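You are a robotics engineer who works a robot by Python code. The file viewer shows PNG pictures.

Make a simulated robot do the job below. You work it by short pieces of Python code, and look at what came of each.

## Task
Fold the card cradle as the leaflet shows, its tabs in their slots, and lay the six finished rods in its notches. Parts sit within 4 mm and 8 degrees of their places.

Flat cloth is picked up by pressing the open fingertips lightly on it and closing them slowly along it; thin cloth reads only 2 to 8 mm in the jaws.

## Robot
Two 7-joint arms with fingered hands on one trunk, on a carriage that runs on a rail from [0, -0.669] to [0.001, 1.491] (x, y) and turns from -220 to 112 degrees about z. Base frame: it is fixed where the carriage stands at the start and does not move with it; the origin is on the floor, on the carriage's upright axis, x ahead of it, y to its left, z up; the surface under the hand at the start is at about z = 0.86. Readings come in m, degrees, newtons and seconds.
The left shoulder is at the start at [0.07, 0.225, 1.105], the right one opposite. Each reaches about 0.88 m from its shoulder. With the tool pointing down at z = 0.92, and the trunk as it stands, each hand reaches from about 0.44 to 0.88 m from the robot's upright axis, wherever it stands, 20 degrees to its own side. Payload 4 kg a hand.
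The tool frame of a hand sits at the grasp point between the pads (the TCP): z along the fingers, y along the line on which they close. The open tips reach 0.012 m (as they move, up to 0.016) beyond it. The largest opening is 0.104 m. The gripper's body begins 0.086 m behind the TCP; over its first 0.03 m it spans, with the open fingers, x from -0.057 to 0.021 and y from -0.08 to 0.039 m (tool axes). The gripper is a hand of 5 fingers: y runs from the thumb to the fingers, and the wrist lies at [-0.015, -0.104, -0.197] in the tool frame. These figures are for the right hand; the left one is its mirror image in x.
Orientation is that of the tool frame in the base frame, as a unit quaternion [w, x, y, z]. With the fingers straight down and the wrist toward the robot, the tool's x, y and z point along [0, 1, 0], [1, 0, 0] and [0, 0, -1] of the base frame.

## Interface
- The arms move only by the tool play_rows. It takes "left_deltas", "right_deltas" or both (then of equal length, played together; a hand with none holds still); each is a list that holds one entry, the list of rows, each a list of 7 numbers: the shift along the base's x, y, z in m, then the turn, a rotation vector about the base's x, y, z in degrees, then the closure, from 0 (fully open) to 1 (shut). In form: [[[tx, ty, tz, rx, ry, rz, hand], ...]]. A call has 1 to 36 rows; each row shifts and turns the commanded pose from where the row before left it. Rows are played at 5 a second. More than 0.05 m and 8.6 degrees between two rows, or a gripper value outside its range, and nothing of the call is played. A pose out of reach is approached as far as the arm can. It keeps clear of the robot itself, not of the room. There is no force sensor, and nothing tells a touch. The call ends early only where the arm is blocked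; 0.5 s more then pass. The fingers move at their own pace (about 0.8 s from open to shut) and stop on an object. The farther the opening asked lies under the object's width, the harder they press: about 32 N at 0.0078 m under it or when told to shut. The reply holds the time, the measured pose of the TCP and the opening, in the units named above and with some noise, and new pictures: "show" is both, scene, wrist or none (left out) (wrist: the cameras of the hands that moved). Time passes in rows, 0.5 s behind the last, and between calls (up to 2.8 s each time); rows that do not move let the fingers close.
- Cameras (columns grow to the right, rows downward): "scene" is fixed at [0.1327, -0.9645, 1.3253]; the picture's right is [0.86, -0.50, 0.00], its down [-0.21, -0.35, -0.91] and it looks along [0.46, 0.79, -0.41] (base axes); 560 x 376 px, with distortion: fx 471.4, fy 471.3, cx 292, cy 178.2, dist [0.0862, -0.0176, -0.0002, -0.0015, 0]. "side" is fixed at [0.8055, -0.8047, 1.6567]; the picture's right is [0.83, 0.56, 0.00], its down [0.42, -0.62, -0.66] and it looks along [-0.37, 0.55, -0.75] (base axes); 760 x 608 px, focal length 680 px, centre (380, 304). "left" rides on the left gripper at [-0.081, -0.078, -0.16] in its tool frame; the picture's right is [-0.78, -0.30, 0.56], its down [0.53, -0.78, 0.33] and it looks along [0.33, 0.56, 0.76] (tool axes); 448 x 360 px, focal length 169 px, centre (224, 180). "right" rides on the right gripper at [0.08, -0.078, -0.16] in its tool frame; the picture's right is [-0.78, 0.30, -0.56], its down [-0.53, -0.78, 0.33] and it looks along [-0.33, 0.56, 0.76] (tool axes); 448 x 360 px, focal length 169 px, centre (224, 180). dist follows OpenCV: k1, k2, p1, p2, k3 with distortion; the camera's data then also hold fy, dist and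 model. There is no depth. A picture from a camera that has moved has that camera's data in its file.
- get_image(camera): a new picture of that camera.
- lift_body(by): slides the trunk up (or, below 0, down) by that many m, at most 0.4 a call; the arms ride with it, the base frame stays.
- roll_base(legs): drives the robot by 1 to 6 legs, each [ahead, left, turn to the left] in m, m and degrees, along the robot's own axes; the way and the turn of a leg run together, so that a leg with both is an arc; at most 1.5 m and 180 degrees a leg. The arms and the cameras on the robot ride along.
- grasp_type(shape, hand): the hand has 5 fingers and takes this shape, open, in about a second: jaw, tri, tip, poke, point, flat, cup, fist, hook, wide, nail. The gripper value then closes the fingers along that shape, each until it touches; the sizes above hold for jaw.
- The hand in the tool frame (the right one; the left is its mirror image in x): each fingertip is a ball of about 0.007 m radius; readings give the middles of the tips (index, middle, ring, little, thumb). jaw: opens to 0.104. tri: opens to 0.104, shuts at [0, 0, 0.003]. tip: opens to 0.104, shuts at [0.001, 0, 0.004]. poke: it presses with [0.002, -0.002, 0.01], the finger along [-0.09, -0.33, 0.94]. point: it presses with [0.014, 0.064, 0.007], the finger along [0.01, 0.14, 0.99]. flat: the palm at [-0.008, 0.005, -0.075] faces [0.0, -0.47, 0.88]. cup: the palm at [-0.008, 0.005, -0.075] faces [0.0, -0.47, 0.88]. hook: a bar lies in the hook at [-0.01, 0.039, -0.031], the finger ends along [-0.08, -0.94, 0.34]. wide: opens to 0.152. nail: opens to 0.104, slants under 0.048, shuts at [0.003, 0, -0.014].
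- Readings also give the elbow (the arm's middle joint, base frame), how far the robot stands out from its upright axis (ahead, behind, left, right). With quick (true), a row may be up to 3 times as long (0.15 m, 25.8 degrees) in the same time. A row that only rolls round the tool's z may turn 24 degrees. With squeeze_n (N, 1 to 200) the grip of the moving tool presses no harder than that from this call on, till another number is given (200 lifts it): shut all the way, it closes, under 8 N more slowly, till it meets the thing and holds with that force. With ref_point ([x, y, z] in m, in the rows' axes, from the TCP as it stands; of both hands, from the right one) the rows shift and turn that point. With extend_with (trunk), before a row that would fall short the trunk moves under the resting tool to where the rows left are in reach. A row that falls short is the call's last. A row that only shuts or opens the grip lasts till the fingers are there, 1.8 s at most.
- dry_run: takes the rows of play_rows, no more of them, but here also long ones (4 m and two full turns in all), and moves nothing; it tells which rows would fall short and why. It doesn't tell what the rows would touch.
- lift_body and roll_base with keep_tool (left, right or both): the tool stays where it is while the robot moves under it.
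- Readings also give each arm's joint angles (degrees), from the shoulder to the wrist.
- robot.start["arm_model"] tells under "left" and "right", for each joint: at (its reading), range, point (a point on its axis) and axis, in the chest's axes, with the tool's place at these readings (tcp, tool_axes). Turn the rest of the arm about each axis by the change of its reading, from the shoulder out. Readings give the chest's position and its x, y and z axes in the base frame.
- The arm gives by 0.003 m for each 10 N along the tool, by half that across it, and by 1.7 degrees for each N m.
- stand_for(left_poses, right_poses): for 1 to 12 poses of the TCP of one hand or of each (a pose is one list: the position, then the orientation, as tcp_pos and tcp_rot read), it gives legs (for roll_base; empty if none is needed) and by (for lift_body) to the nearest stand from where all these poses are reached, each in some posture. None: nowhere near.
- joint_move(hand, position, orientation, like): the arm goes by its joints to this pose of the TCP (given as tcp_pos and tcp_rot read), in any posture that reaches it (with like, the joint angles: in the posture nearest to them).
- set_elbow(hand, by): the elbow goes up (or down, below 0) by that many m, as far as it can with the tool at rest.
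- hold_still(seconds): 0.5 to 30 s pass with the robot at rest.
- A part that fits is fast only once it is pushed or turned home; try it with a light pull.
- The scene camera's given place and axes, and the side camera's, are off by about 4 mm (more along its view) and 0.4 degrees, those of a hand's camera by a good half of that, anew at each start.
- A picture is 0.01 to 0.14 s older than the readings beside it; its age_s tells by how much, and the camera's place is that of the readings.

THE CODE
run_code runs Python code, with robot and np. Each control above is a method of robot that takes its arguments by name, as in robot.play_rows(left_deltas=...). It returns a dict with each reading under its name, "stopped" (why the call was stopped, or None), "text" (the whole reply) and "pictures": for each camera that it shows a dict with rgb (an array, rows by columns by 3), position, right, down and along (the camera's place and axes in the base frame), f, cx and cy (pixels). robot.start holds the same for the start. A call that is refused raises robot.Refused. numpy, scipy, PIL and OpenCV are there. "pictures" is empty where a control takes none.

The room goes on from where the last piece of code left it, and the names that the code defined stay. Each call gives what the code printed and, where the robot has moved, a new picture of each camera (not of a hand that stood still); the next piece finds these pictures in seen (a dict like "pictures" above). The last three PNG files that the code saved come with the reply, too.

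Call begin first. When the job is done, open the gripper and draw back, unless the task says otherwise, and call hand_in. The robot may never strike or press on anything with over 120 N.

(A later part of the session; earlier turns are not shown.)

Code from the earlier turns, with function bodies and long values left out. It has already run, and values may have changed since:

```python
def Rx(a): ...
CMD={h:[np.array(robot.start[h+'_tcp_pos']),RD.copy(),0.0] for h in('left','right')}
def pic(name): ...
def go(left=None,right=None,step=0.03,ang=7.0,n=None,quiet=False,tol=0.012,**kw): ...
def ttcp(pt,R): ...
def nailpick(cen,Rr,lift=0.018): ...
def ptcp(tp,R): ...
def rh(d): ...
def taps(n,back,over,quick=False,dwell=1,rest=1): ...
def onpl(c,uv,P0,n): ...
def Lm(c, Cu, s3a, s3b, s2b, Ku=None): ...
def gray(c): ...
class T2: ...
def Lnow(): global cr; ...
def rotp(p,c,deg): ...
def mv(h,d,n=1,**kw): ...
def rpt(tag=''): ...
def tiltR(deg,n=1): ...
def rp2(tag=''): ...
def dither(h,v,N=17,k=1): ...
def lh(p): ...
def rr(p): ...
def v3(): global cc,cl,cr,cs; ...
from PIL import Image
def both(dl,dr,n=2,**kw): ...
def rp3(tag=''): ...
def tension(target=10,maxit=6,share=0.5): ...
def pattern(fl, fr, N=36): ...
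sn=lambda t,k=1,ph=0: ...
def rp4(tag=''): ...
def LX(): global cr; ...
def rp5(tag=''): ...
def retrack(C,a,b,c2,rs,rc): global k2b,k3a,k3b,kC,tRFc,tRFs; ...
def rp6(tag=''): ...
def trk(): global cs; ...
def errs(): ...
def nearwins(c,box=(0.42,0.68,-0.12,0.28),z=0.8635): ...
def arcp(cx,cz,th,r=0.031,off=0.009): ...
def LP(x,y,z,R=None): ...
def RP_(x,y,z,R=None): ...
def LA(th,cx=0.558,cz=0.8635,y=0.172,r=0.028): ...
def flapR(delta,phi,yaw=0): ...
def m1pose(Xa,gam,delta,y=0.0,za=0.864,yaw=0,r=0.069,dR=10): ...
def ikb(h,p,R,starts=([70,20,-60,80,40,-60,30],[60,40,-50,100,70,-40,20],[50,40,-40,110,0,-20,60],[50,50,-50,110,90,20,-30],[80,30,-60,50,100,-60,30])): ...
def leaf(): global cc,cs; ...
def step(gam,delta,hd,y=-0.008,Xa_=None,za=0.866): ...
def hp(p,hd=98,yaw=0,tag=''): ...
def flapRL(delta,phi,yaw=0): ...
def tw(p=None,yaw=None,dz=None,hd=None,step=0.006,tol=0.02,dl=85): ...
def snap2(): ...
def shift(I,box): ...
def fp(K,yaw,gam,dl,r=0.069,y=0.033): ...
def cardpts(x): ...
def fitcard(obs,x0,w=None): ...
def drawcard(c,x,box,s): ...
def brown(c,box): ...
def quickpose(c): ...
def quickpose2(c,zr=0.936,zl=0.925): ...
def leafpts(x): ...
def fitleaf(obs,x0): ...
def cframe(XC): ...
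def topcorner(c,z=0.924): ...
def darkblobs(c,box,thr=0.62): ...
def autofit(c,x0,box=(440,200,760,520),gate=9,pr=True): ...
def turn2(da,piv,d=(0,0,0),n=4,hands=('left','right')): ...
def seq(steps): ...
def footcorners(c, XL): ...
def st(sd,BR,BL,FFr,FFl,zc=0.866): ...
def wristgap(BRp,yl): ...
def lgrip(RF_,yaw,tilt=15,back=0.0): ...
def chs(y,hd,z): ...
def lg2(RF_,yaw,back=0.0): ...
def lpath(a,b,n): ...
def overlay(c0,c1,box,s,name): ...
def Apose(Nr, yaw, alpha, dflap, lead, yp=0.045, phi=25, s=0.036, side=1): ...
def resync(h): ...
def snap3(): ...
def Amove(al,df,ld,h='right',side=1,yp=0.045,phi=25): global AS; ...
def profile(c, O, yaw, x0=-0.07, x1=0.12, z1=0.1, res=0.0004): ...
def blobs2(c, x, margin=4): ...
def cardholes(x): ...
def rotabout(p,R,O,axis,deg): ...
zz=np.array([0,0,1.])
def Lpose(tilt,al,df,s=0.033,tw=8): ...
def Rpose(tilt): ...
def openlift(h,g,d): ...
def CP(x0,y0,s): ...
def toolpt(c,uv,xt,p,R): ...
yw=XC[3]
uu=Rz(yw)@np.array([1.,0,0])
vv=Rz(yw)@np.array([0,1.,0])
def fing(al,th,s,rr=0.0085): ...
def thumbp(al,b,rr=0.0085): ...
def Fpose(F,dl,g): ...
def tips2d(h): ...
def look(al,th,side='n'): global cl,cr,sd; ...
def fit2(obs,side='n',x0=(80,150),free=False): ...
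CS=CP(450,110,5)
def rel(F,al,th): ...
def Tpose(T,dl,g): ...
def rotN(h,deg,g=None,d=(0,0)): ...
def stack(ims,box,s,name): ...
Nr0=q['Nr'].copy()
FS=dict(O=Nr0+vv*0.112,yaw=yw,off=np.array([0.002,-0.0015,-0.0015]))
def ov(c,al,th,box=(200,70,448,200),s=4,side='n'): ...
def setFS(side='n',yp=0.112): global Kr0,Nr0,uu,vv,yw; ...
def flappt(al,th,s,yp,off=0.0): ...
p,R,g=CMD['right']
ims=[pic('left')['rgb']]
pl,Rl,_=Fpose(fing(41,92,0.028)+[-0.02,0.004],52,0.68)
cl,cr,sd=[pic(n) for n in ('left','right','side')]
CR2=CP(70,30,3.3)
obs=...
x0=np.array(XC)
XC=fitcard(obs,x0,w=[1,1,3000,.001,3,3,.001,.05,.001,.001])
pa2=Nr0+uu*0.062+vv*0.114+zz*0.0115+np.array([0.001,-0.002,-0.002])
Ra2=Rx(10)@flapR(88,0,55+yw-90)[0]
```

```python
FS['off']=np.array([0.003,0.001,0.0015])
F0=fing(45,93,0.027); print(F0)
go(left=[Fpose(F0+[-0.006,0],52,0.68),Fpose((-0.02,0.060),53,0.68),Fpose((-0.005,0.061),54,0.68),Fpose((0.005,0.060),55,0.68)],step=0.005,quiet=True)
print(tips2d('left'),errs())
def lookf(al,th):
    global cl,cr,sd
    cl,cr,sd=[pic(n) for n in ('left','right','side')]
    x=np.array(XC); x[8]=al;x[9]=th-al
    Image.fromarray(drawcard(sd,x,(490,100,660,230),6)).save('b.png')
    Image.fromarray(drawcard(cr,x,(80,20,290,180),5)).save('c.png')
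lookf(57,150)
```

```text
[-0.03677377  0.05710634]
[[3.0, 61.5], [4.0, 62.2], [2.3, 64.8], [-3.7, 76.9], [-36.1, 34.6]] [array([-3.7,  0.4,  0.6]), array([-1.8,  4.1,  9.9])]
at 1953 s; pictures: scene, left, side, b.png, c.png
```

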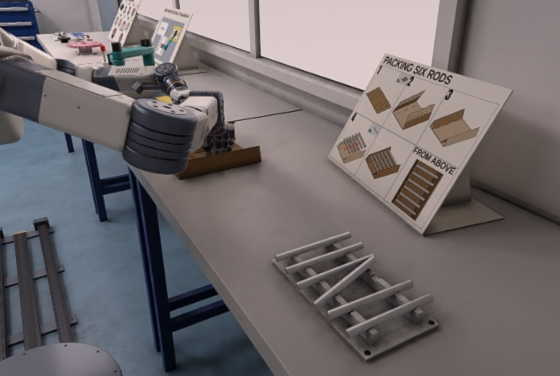

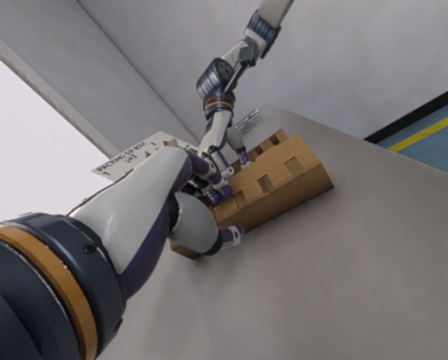

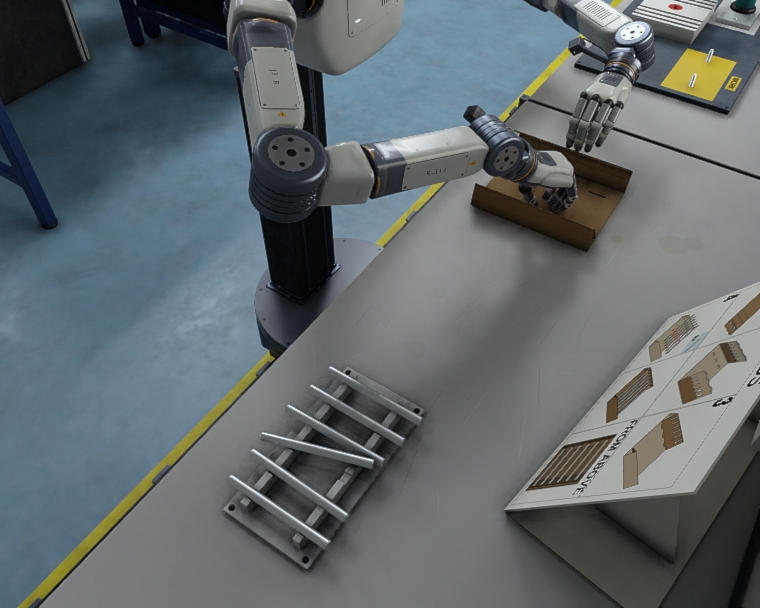

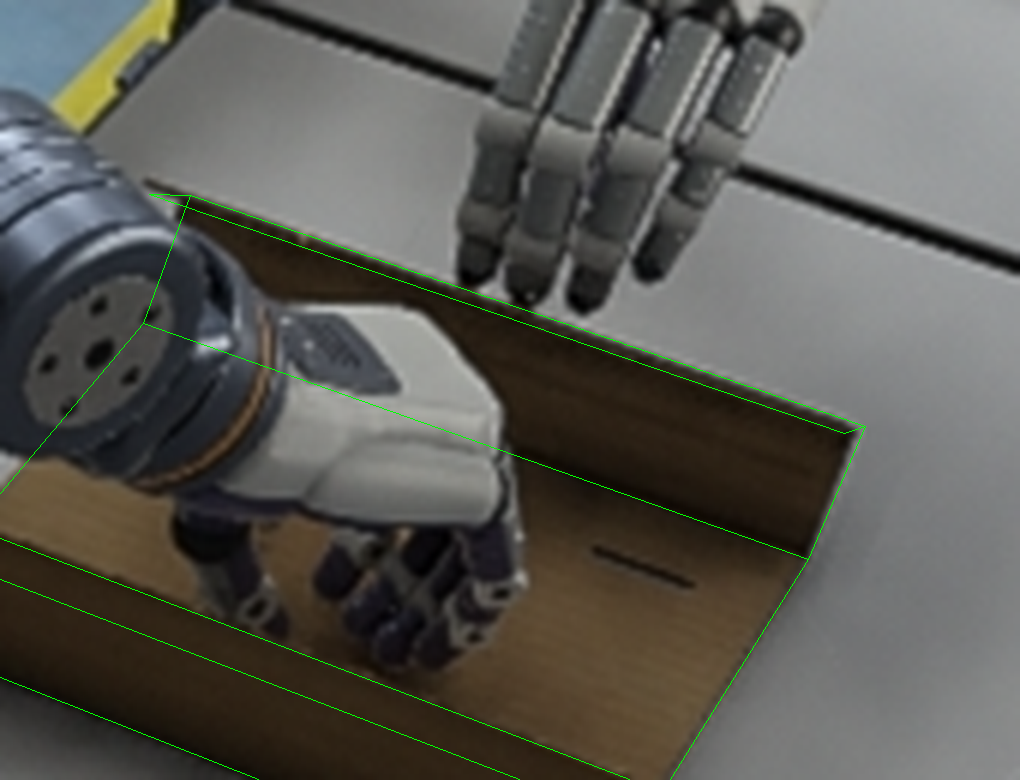

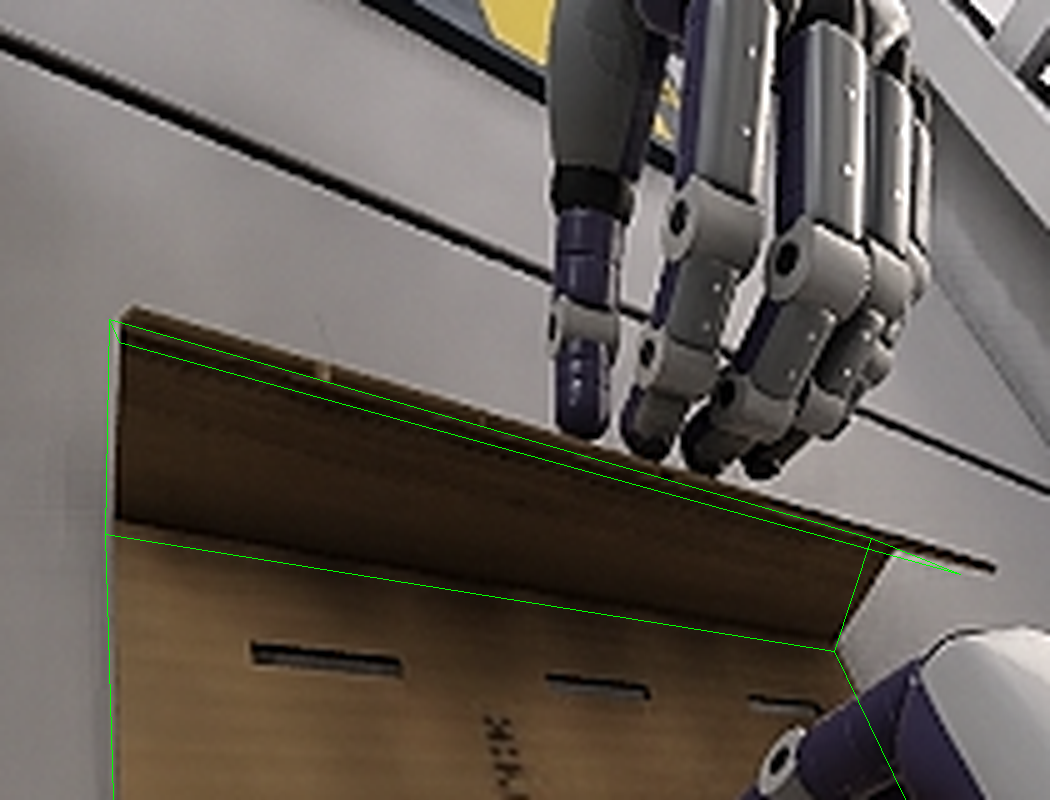

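```python
go(left=[Tpose((-0.034,0.029),54,0.68),Tpose((-0.029,0.026),53,0.68)]+[Tpose(thumbp(a_,0.032),52,0.68) for a_ in (66,78,90,105,118)],step=0.005,ang=3,quiet=True)
print(tips2d('left'),errs())
lookf(113,190)
```

```text
[[43.1, 62.4], [43.4, 62.2], [41.5, 64.6], [35.0, 76.2], [2.2, 32.8]] [array([-2.4,  2.2, -0.3]), array([0. , 3.2, 8.9])]
at 1956 s; pictures: scene, left, side, b.png, c.png
```

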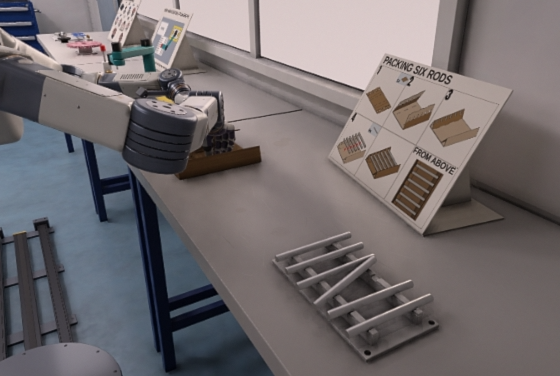

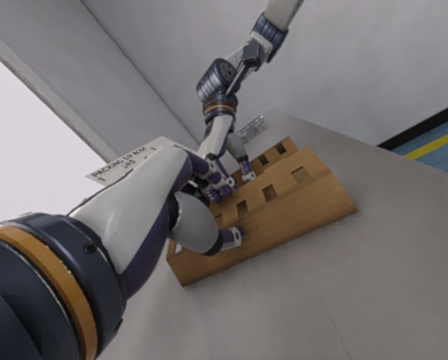

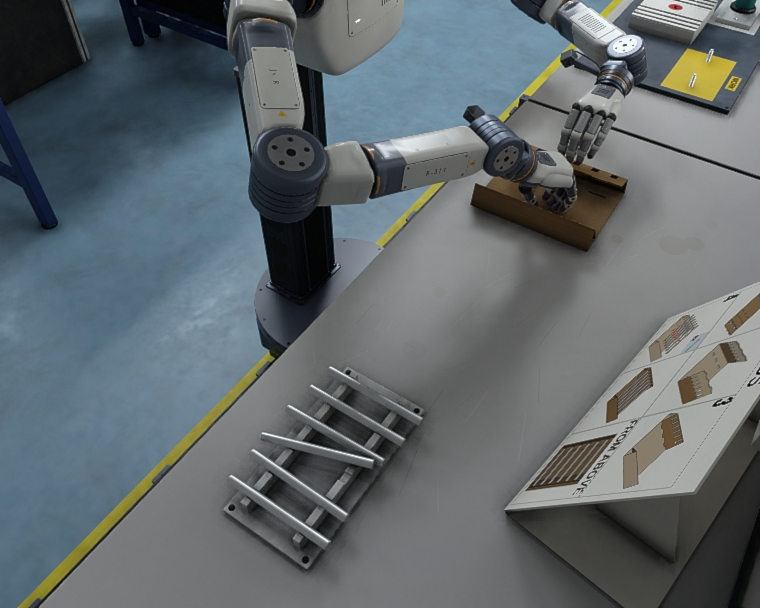

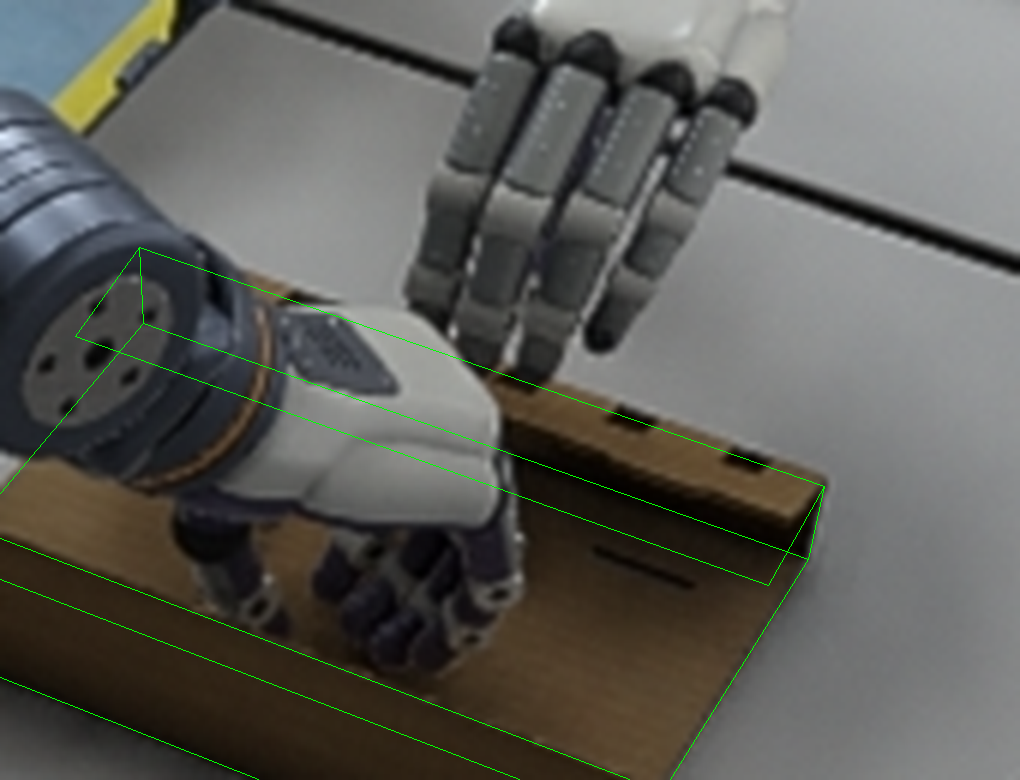

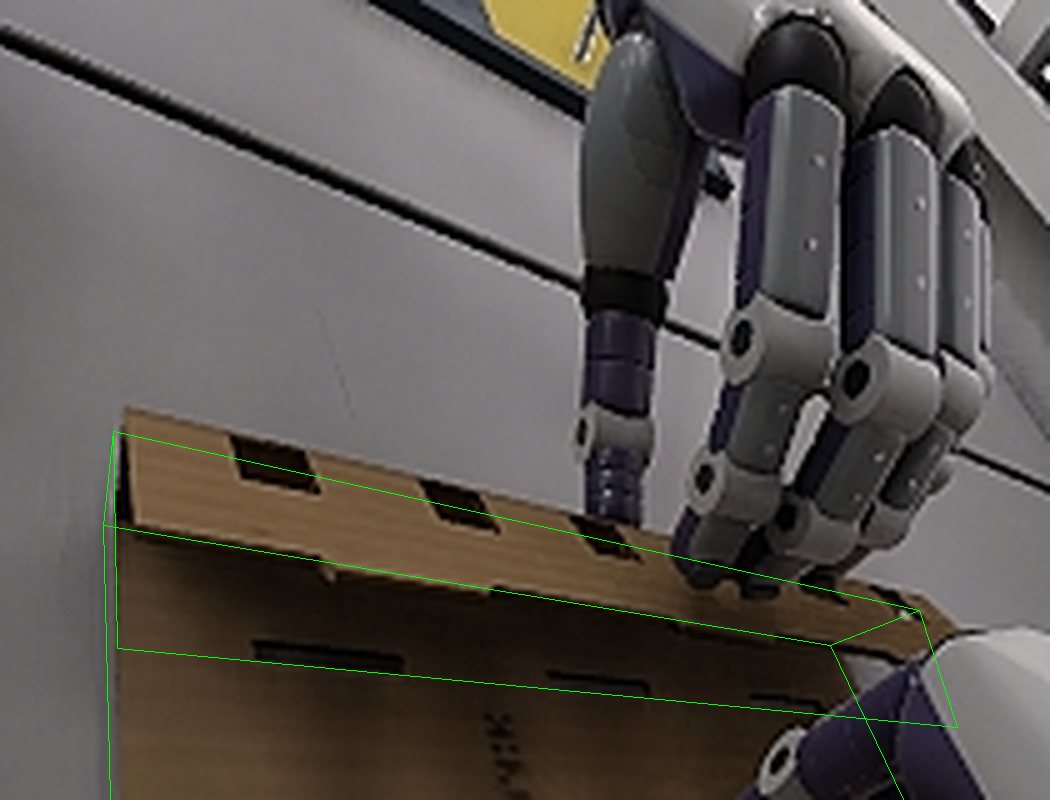

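```python
go(left=[Tpose(thumbp(a_,0.032),52,0.68) for a_ in (128,138,148)],step=0.004,ang=3,quiet=True)
print(tips2d('left'),errs())
lookf(140,198)
```

```text
[[57.4, 56.1], [57.7, 55.9], [55.8, 58.3], [49.3, 69.9], [21.2, 30.3]] [array([-3. ,  3. ,  1.5]), array([-0.3,  3.4,  8.3])]
at 1958 s; pictures: scene, left, side, b.png, c.png
```

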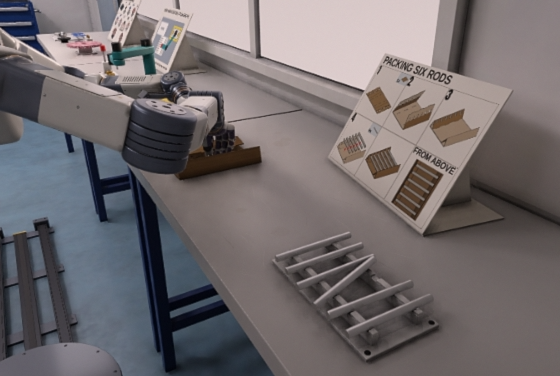

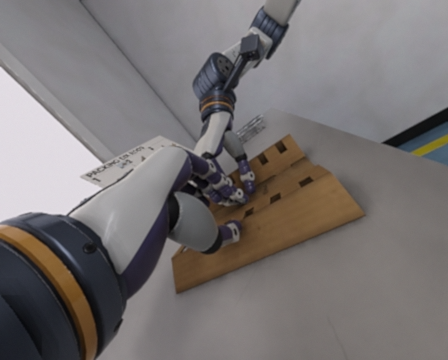

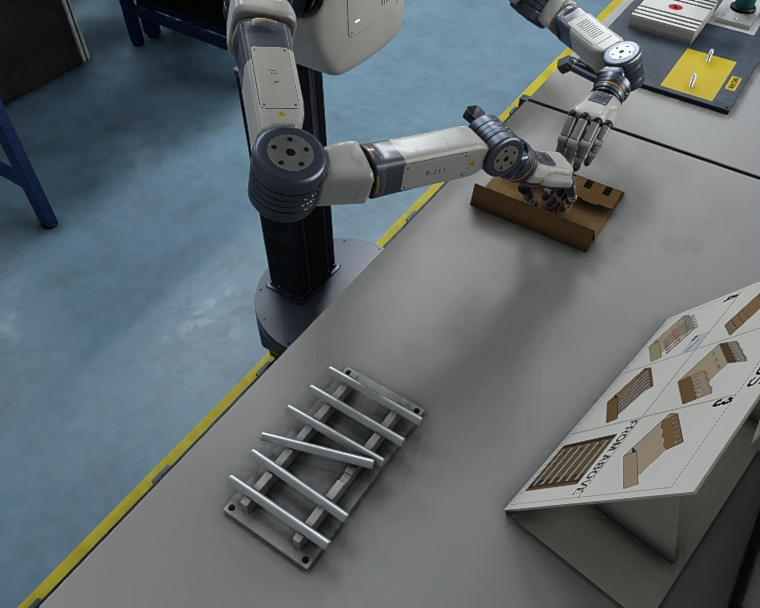

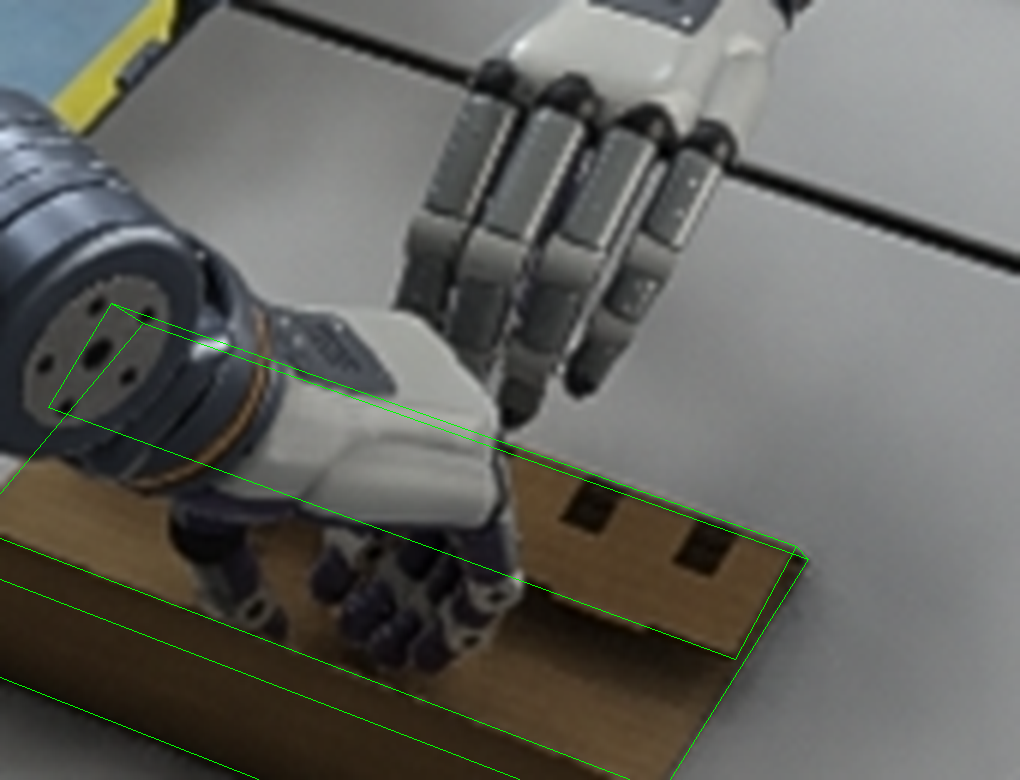

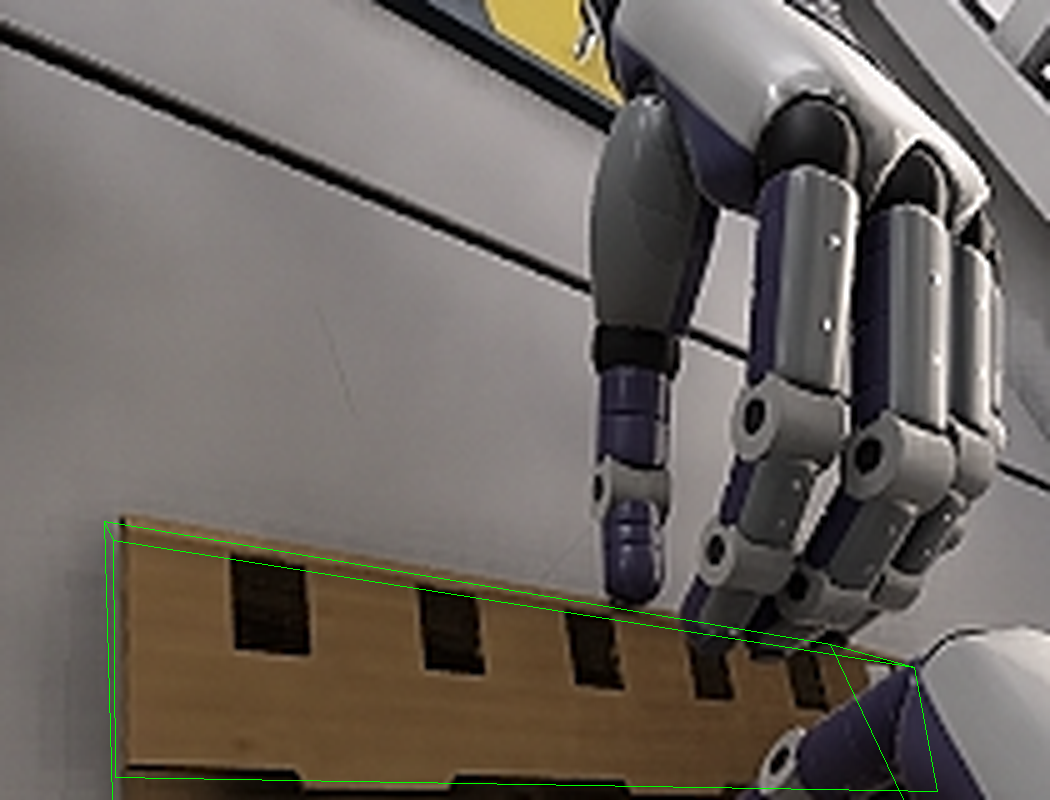

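```python
mv('left',[0,-0.0005,-0.002],n=2); robot.hold_still(seconds=2)
go(left=[Tpose(thumbp(a_,0.032),52,0.68) for a_ in (135,120,105)]+[Tpose((-0.015,0.04),52,0.68),Tpose((-0.02,0.055),55,0.68)],step=0.006,quiet=True)
robot.hold_still(seconds=4)
lookf(106,165)
```

```text
at 1968 s; pictures: scene, left, side, b.png, c.png
```

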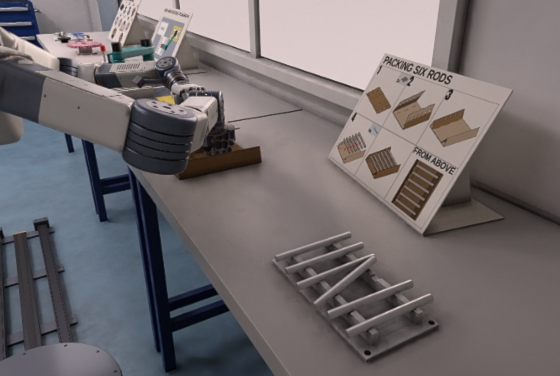

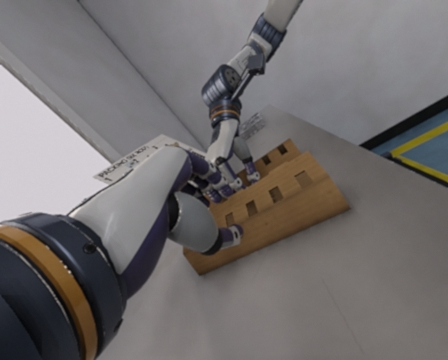

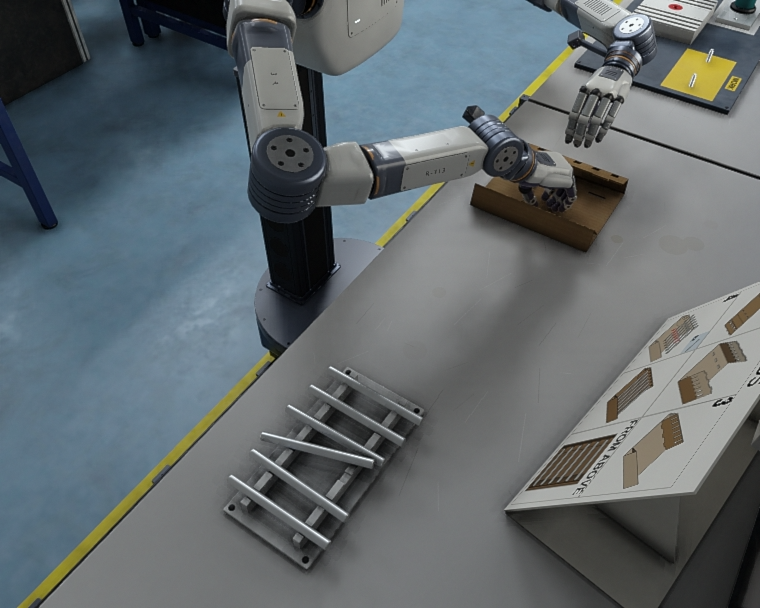

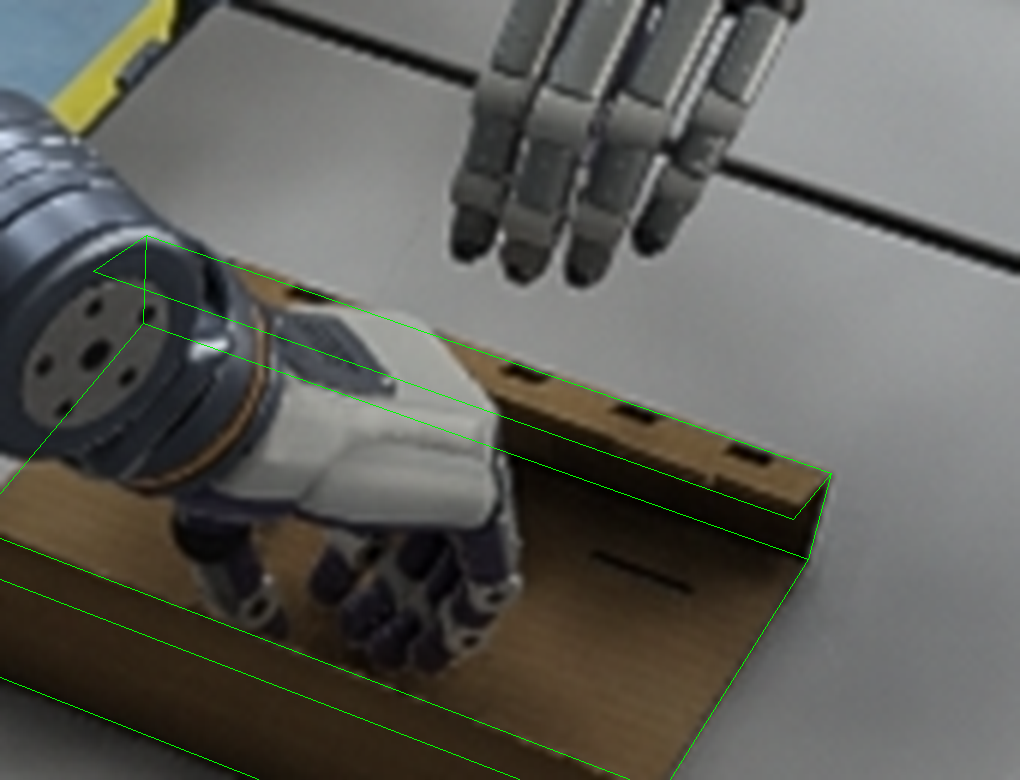

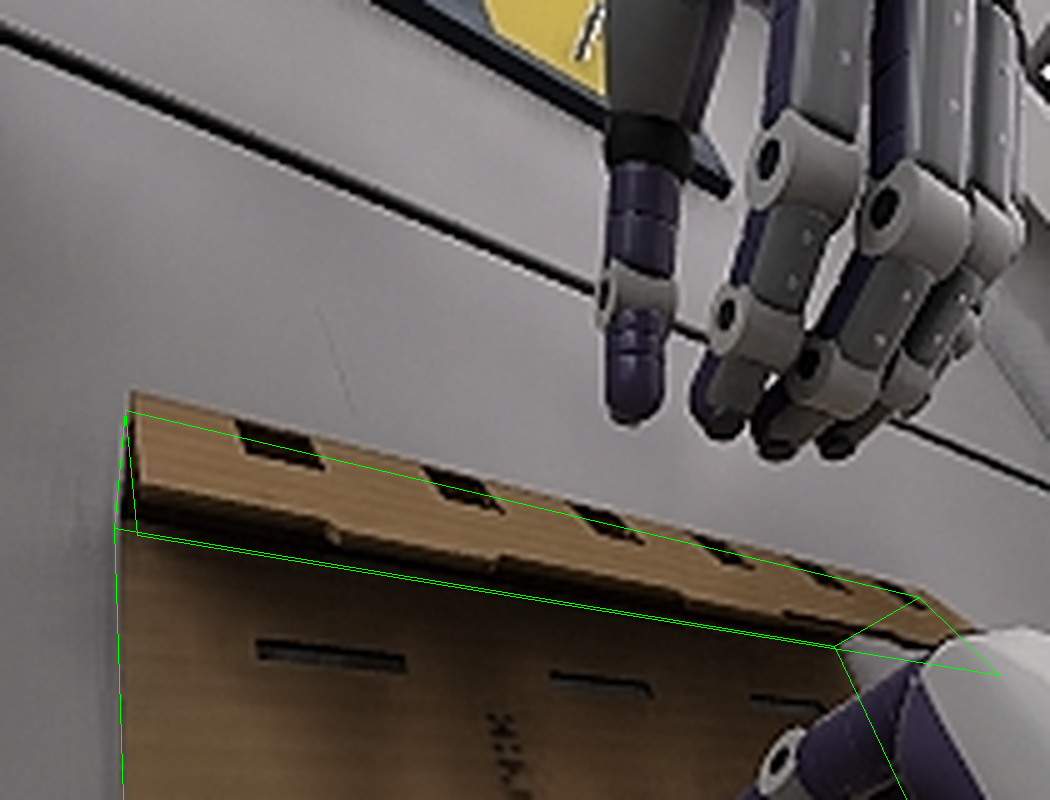

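```python
FS['off']=np.array([0.003,0.0,0.001])
go(left=[Fpose((0.035,0.080),70,0.45),Fpose(fing(105,161,0.040)+[0,0.005],75,0.45)],step=0.01,quiet=True)
go(left=[Fpose(fing(*k[:3]),k[3],0.45) for k in [(105,161,0.040,75),(112,178,0.040,75),(116,194,0.039,77),(115,206,0.038,82)]],step=0.004,quiet=True)
print(tips2d('left'),errs(),fing(115,206,0.038))
lookf(115,206)
```

```text
[[57.7, 32.1], [58.3, 30.6], [56.9, 34.3], [57.1, 48.3], [-15.7, 22.0]] [array([-0.9, -0.8,  1.3]), array([-1.1,  1.9,  8.3])] [0.0556303  0.02904657]
at 1972 s; pictures: scene, left, side, b.png, c.png
```

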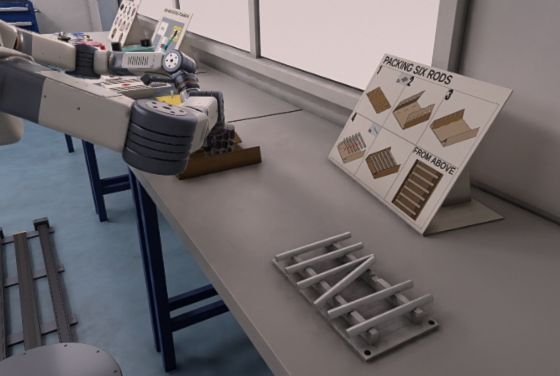

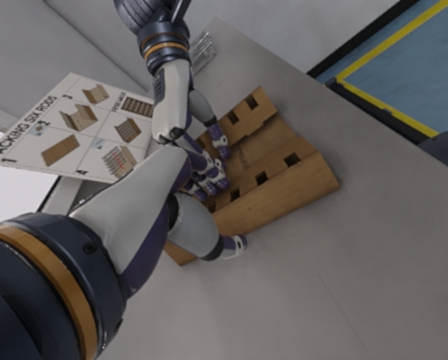

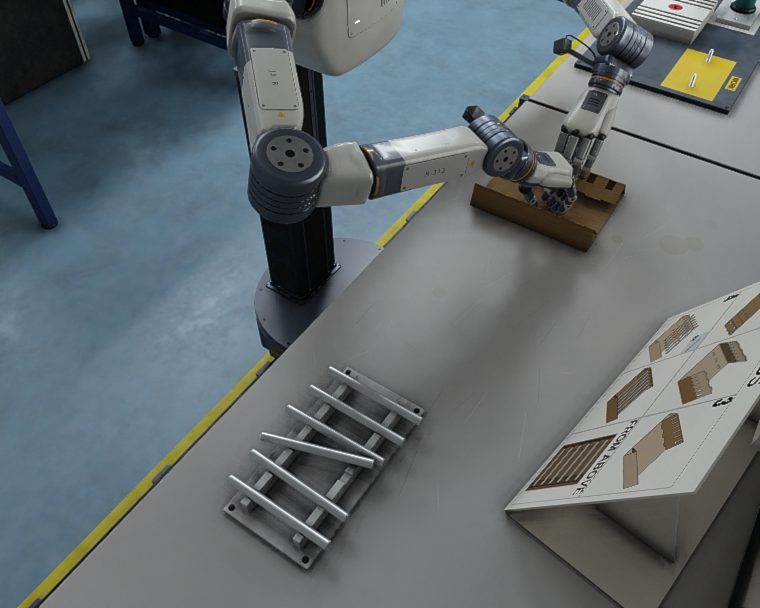

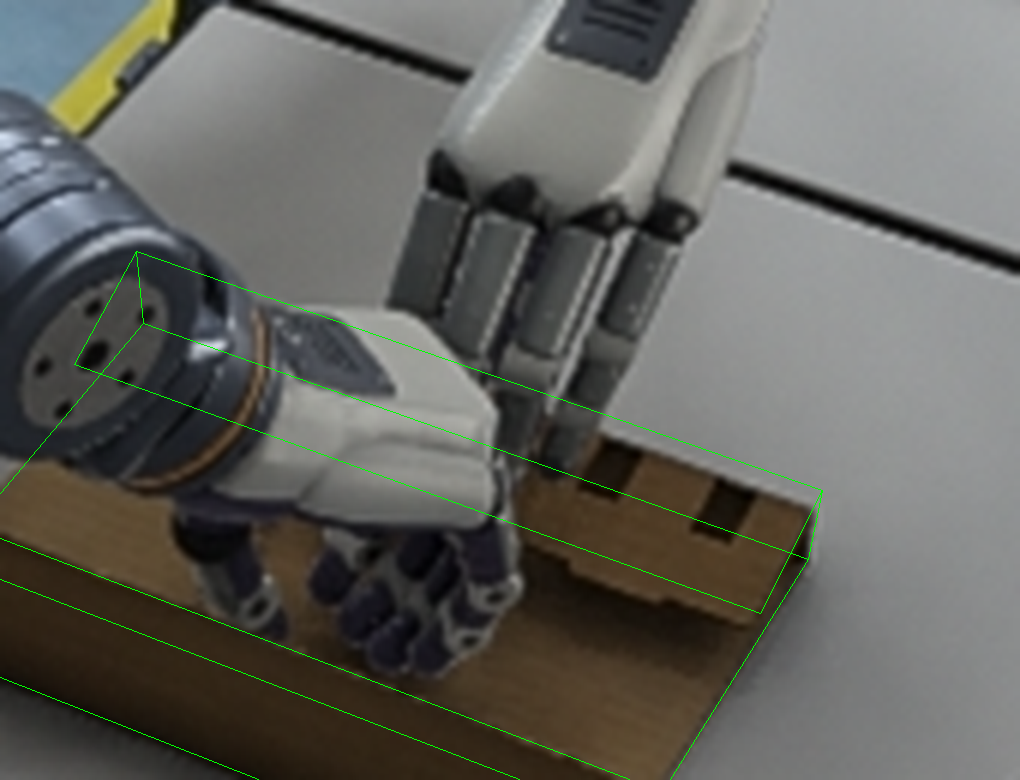

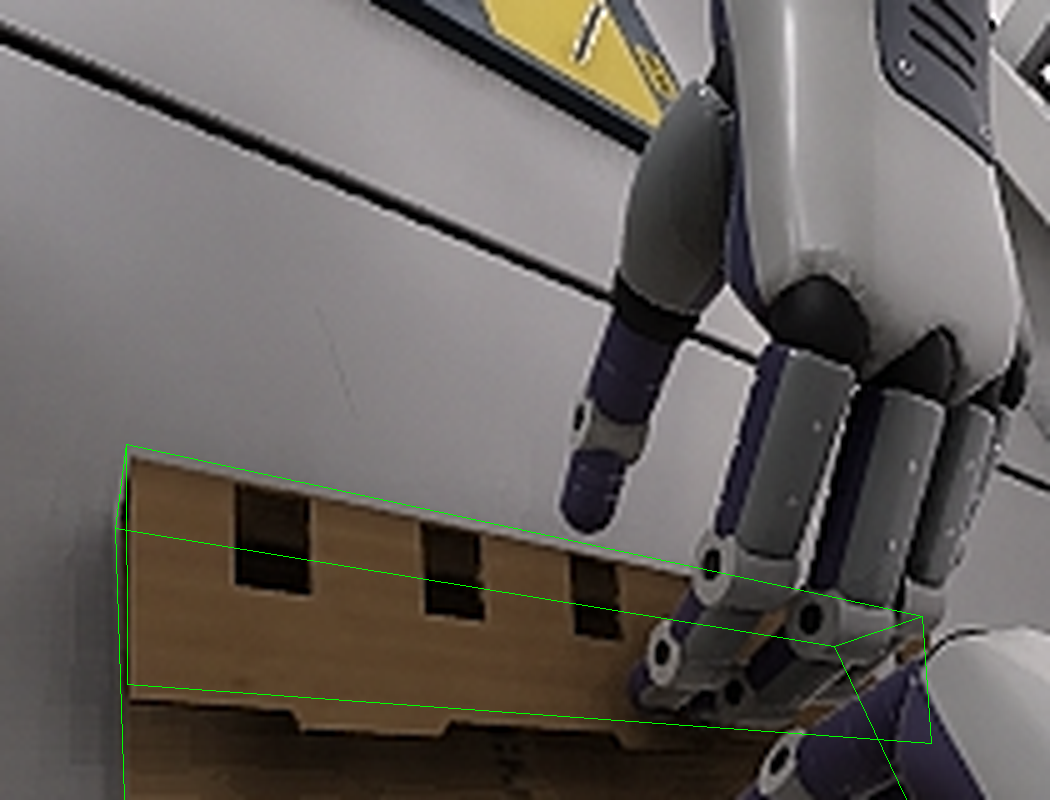

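```python
FS['off']=np.array([0.002,0.001,0.0])
go(left=[Fpose(fing(*k[:3]),k[3],0.45) for k in [(114,211,0.036,86),(111,217,0.035,92)]],step=0.003,quiet=True)
print(tips2d('left'),errs(),fing(111,217,0.035))
lookf(114,217)
```

```text
[[50.8, 25.5], [50.0, 25.3], [50.5, 27.7], [53.2, 41.5], [-23.3, 28.2]] [array([-1.9, -2.3,  0. ]), array([-1.1,  1.8,  8.2])] [0.04811912 0.02493525]
at 1974 s; pictures: scene, left, side, b.png, c.png
```

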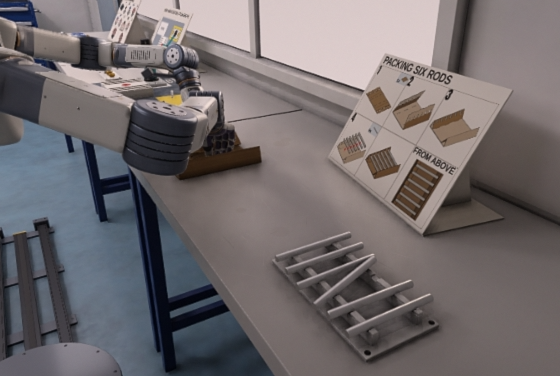

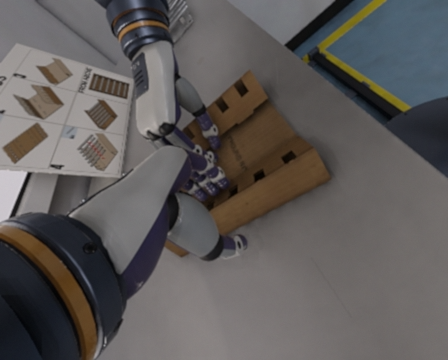

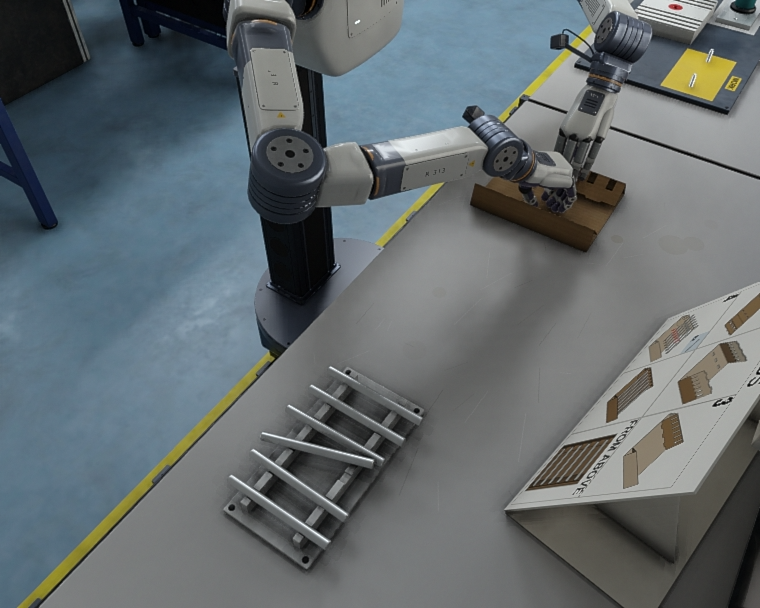

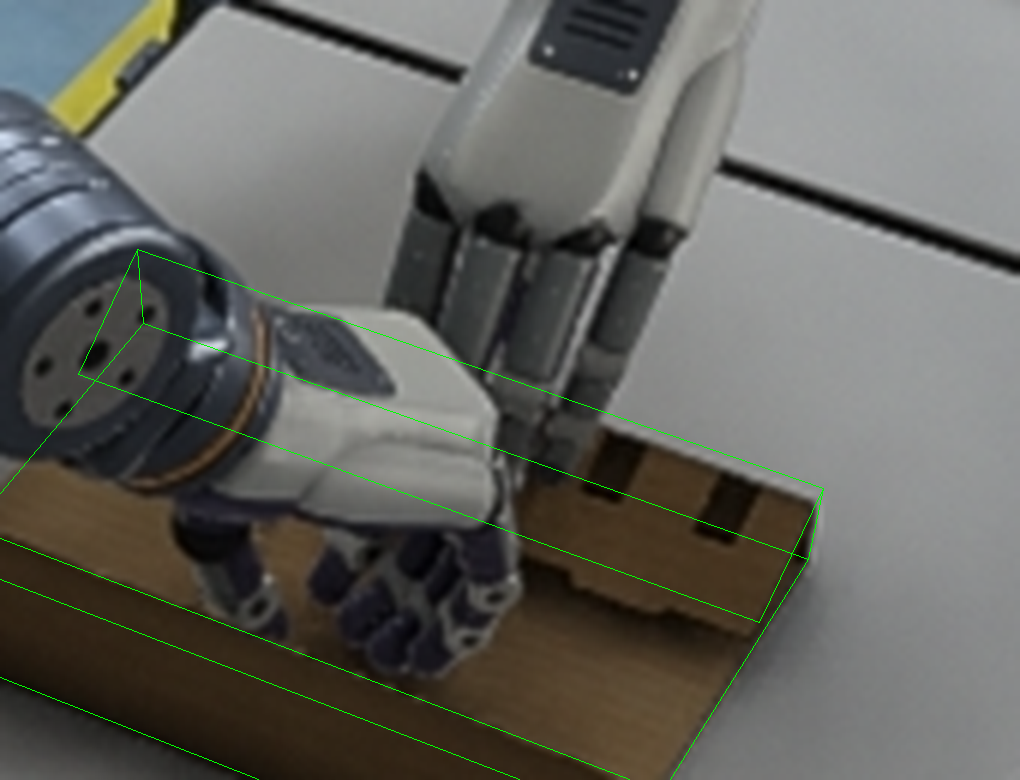

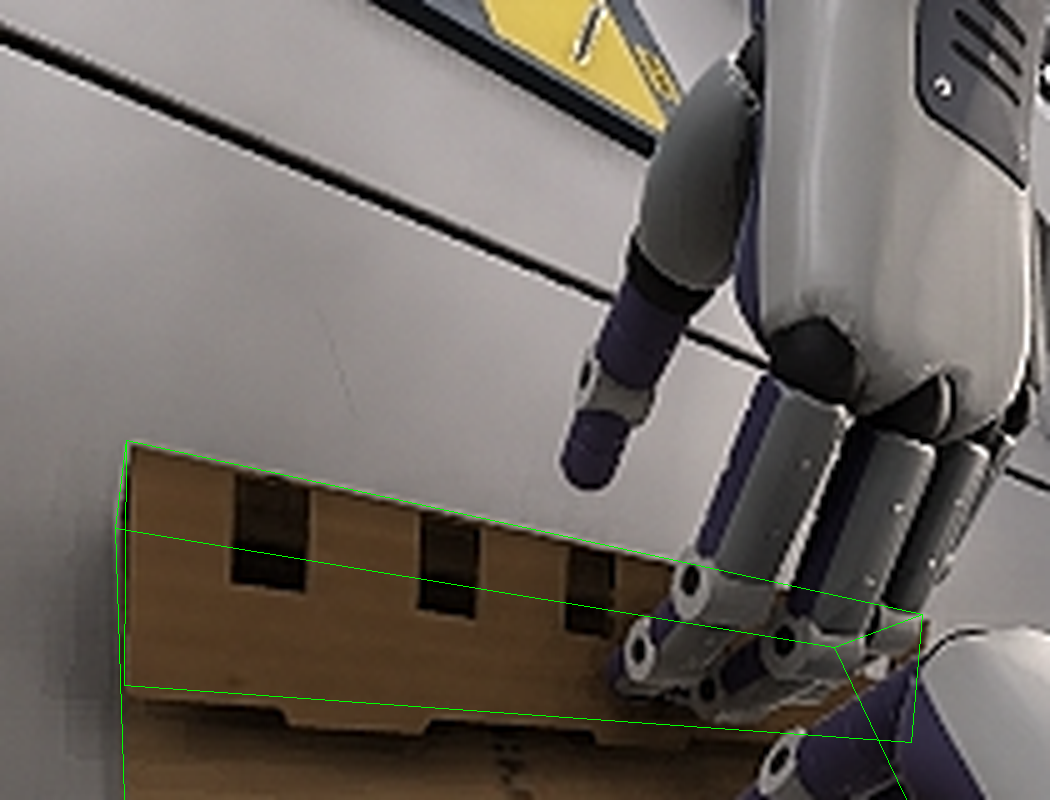

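```python
FS['off']=np.array([0.002,0.002,0.0])
ims=[]
for F,dl in [((0.0437,0.0248),96),((0.0374,0.0225),100)]:
    go(left=Fpose(F,dl,0.45),step=0.003,quiet=True); print(tips2d('left'),errs())
    c1=pic('right'); ims.append(ov(c1,*( (112,222) if dl==96 else (106,230)),box=(90,90,270,180),s=5.5,side='f'))
Image.fromarray(np.vstack(ims)).save('a.png')
lookf(106,230)
```

```text
[[44.8, 24.9], [43.0, 24.2], [44.7, 27.0], [48.5, 40.5], [-28.9, 32.9]] [array([-0.4, -1.7, -0.3]), array([-1.2,  2. ,  8.2])]
[[37.6, 25.0], [36.1, 25.1], [37.4, 27.3], [42.0, 40.5], [-35.4, 38.1]] [array([-1.5, -0.8,  2.2]), array([-1.1,  2.1,  8.1])]
at 1976 s; pictures: scene, left, side, a.png, b.png, c.png
```

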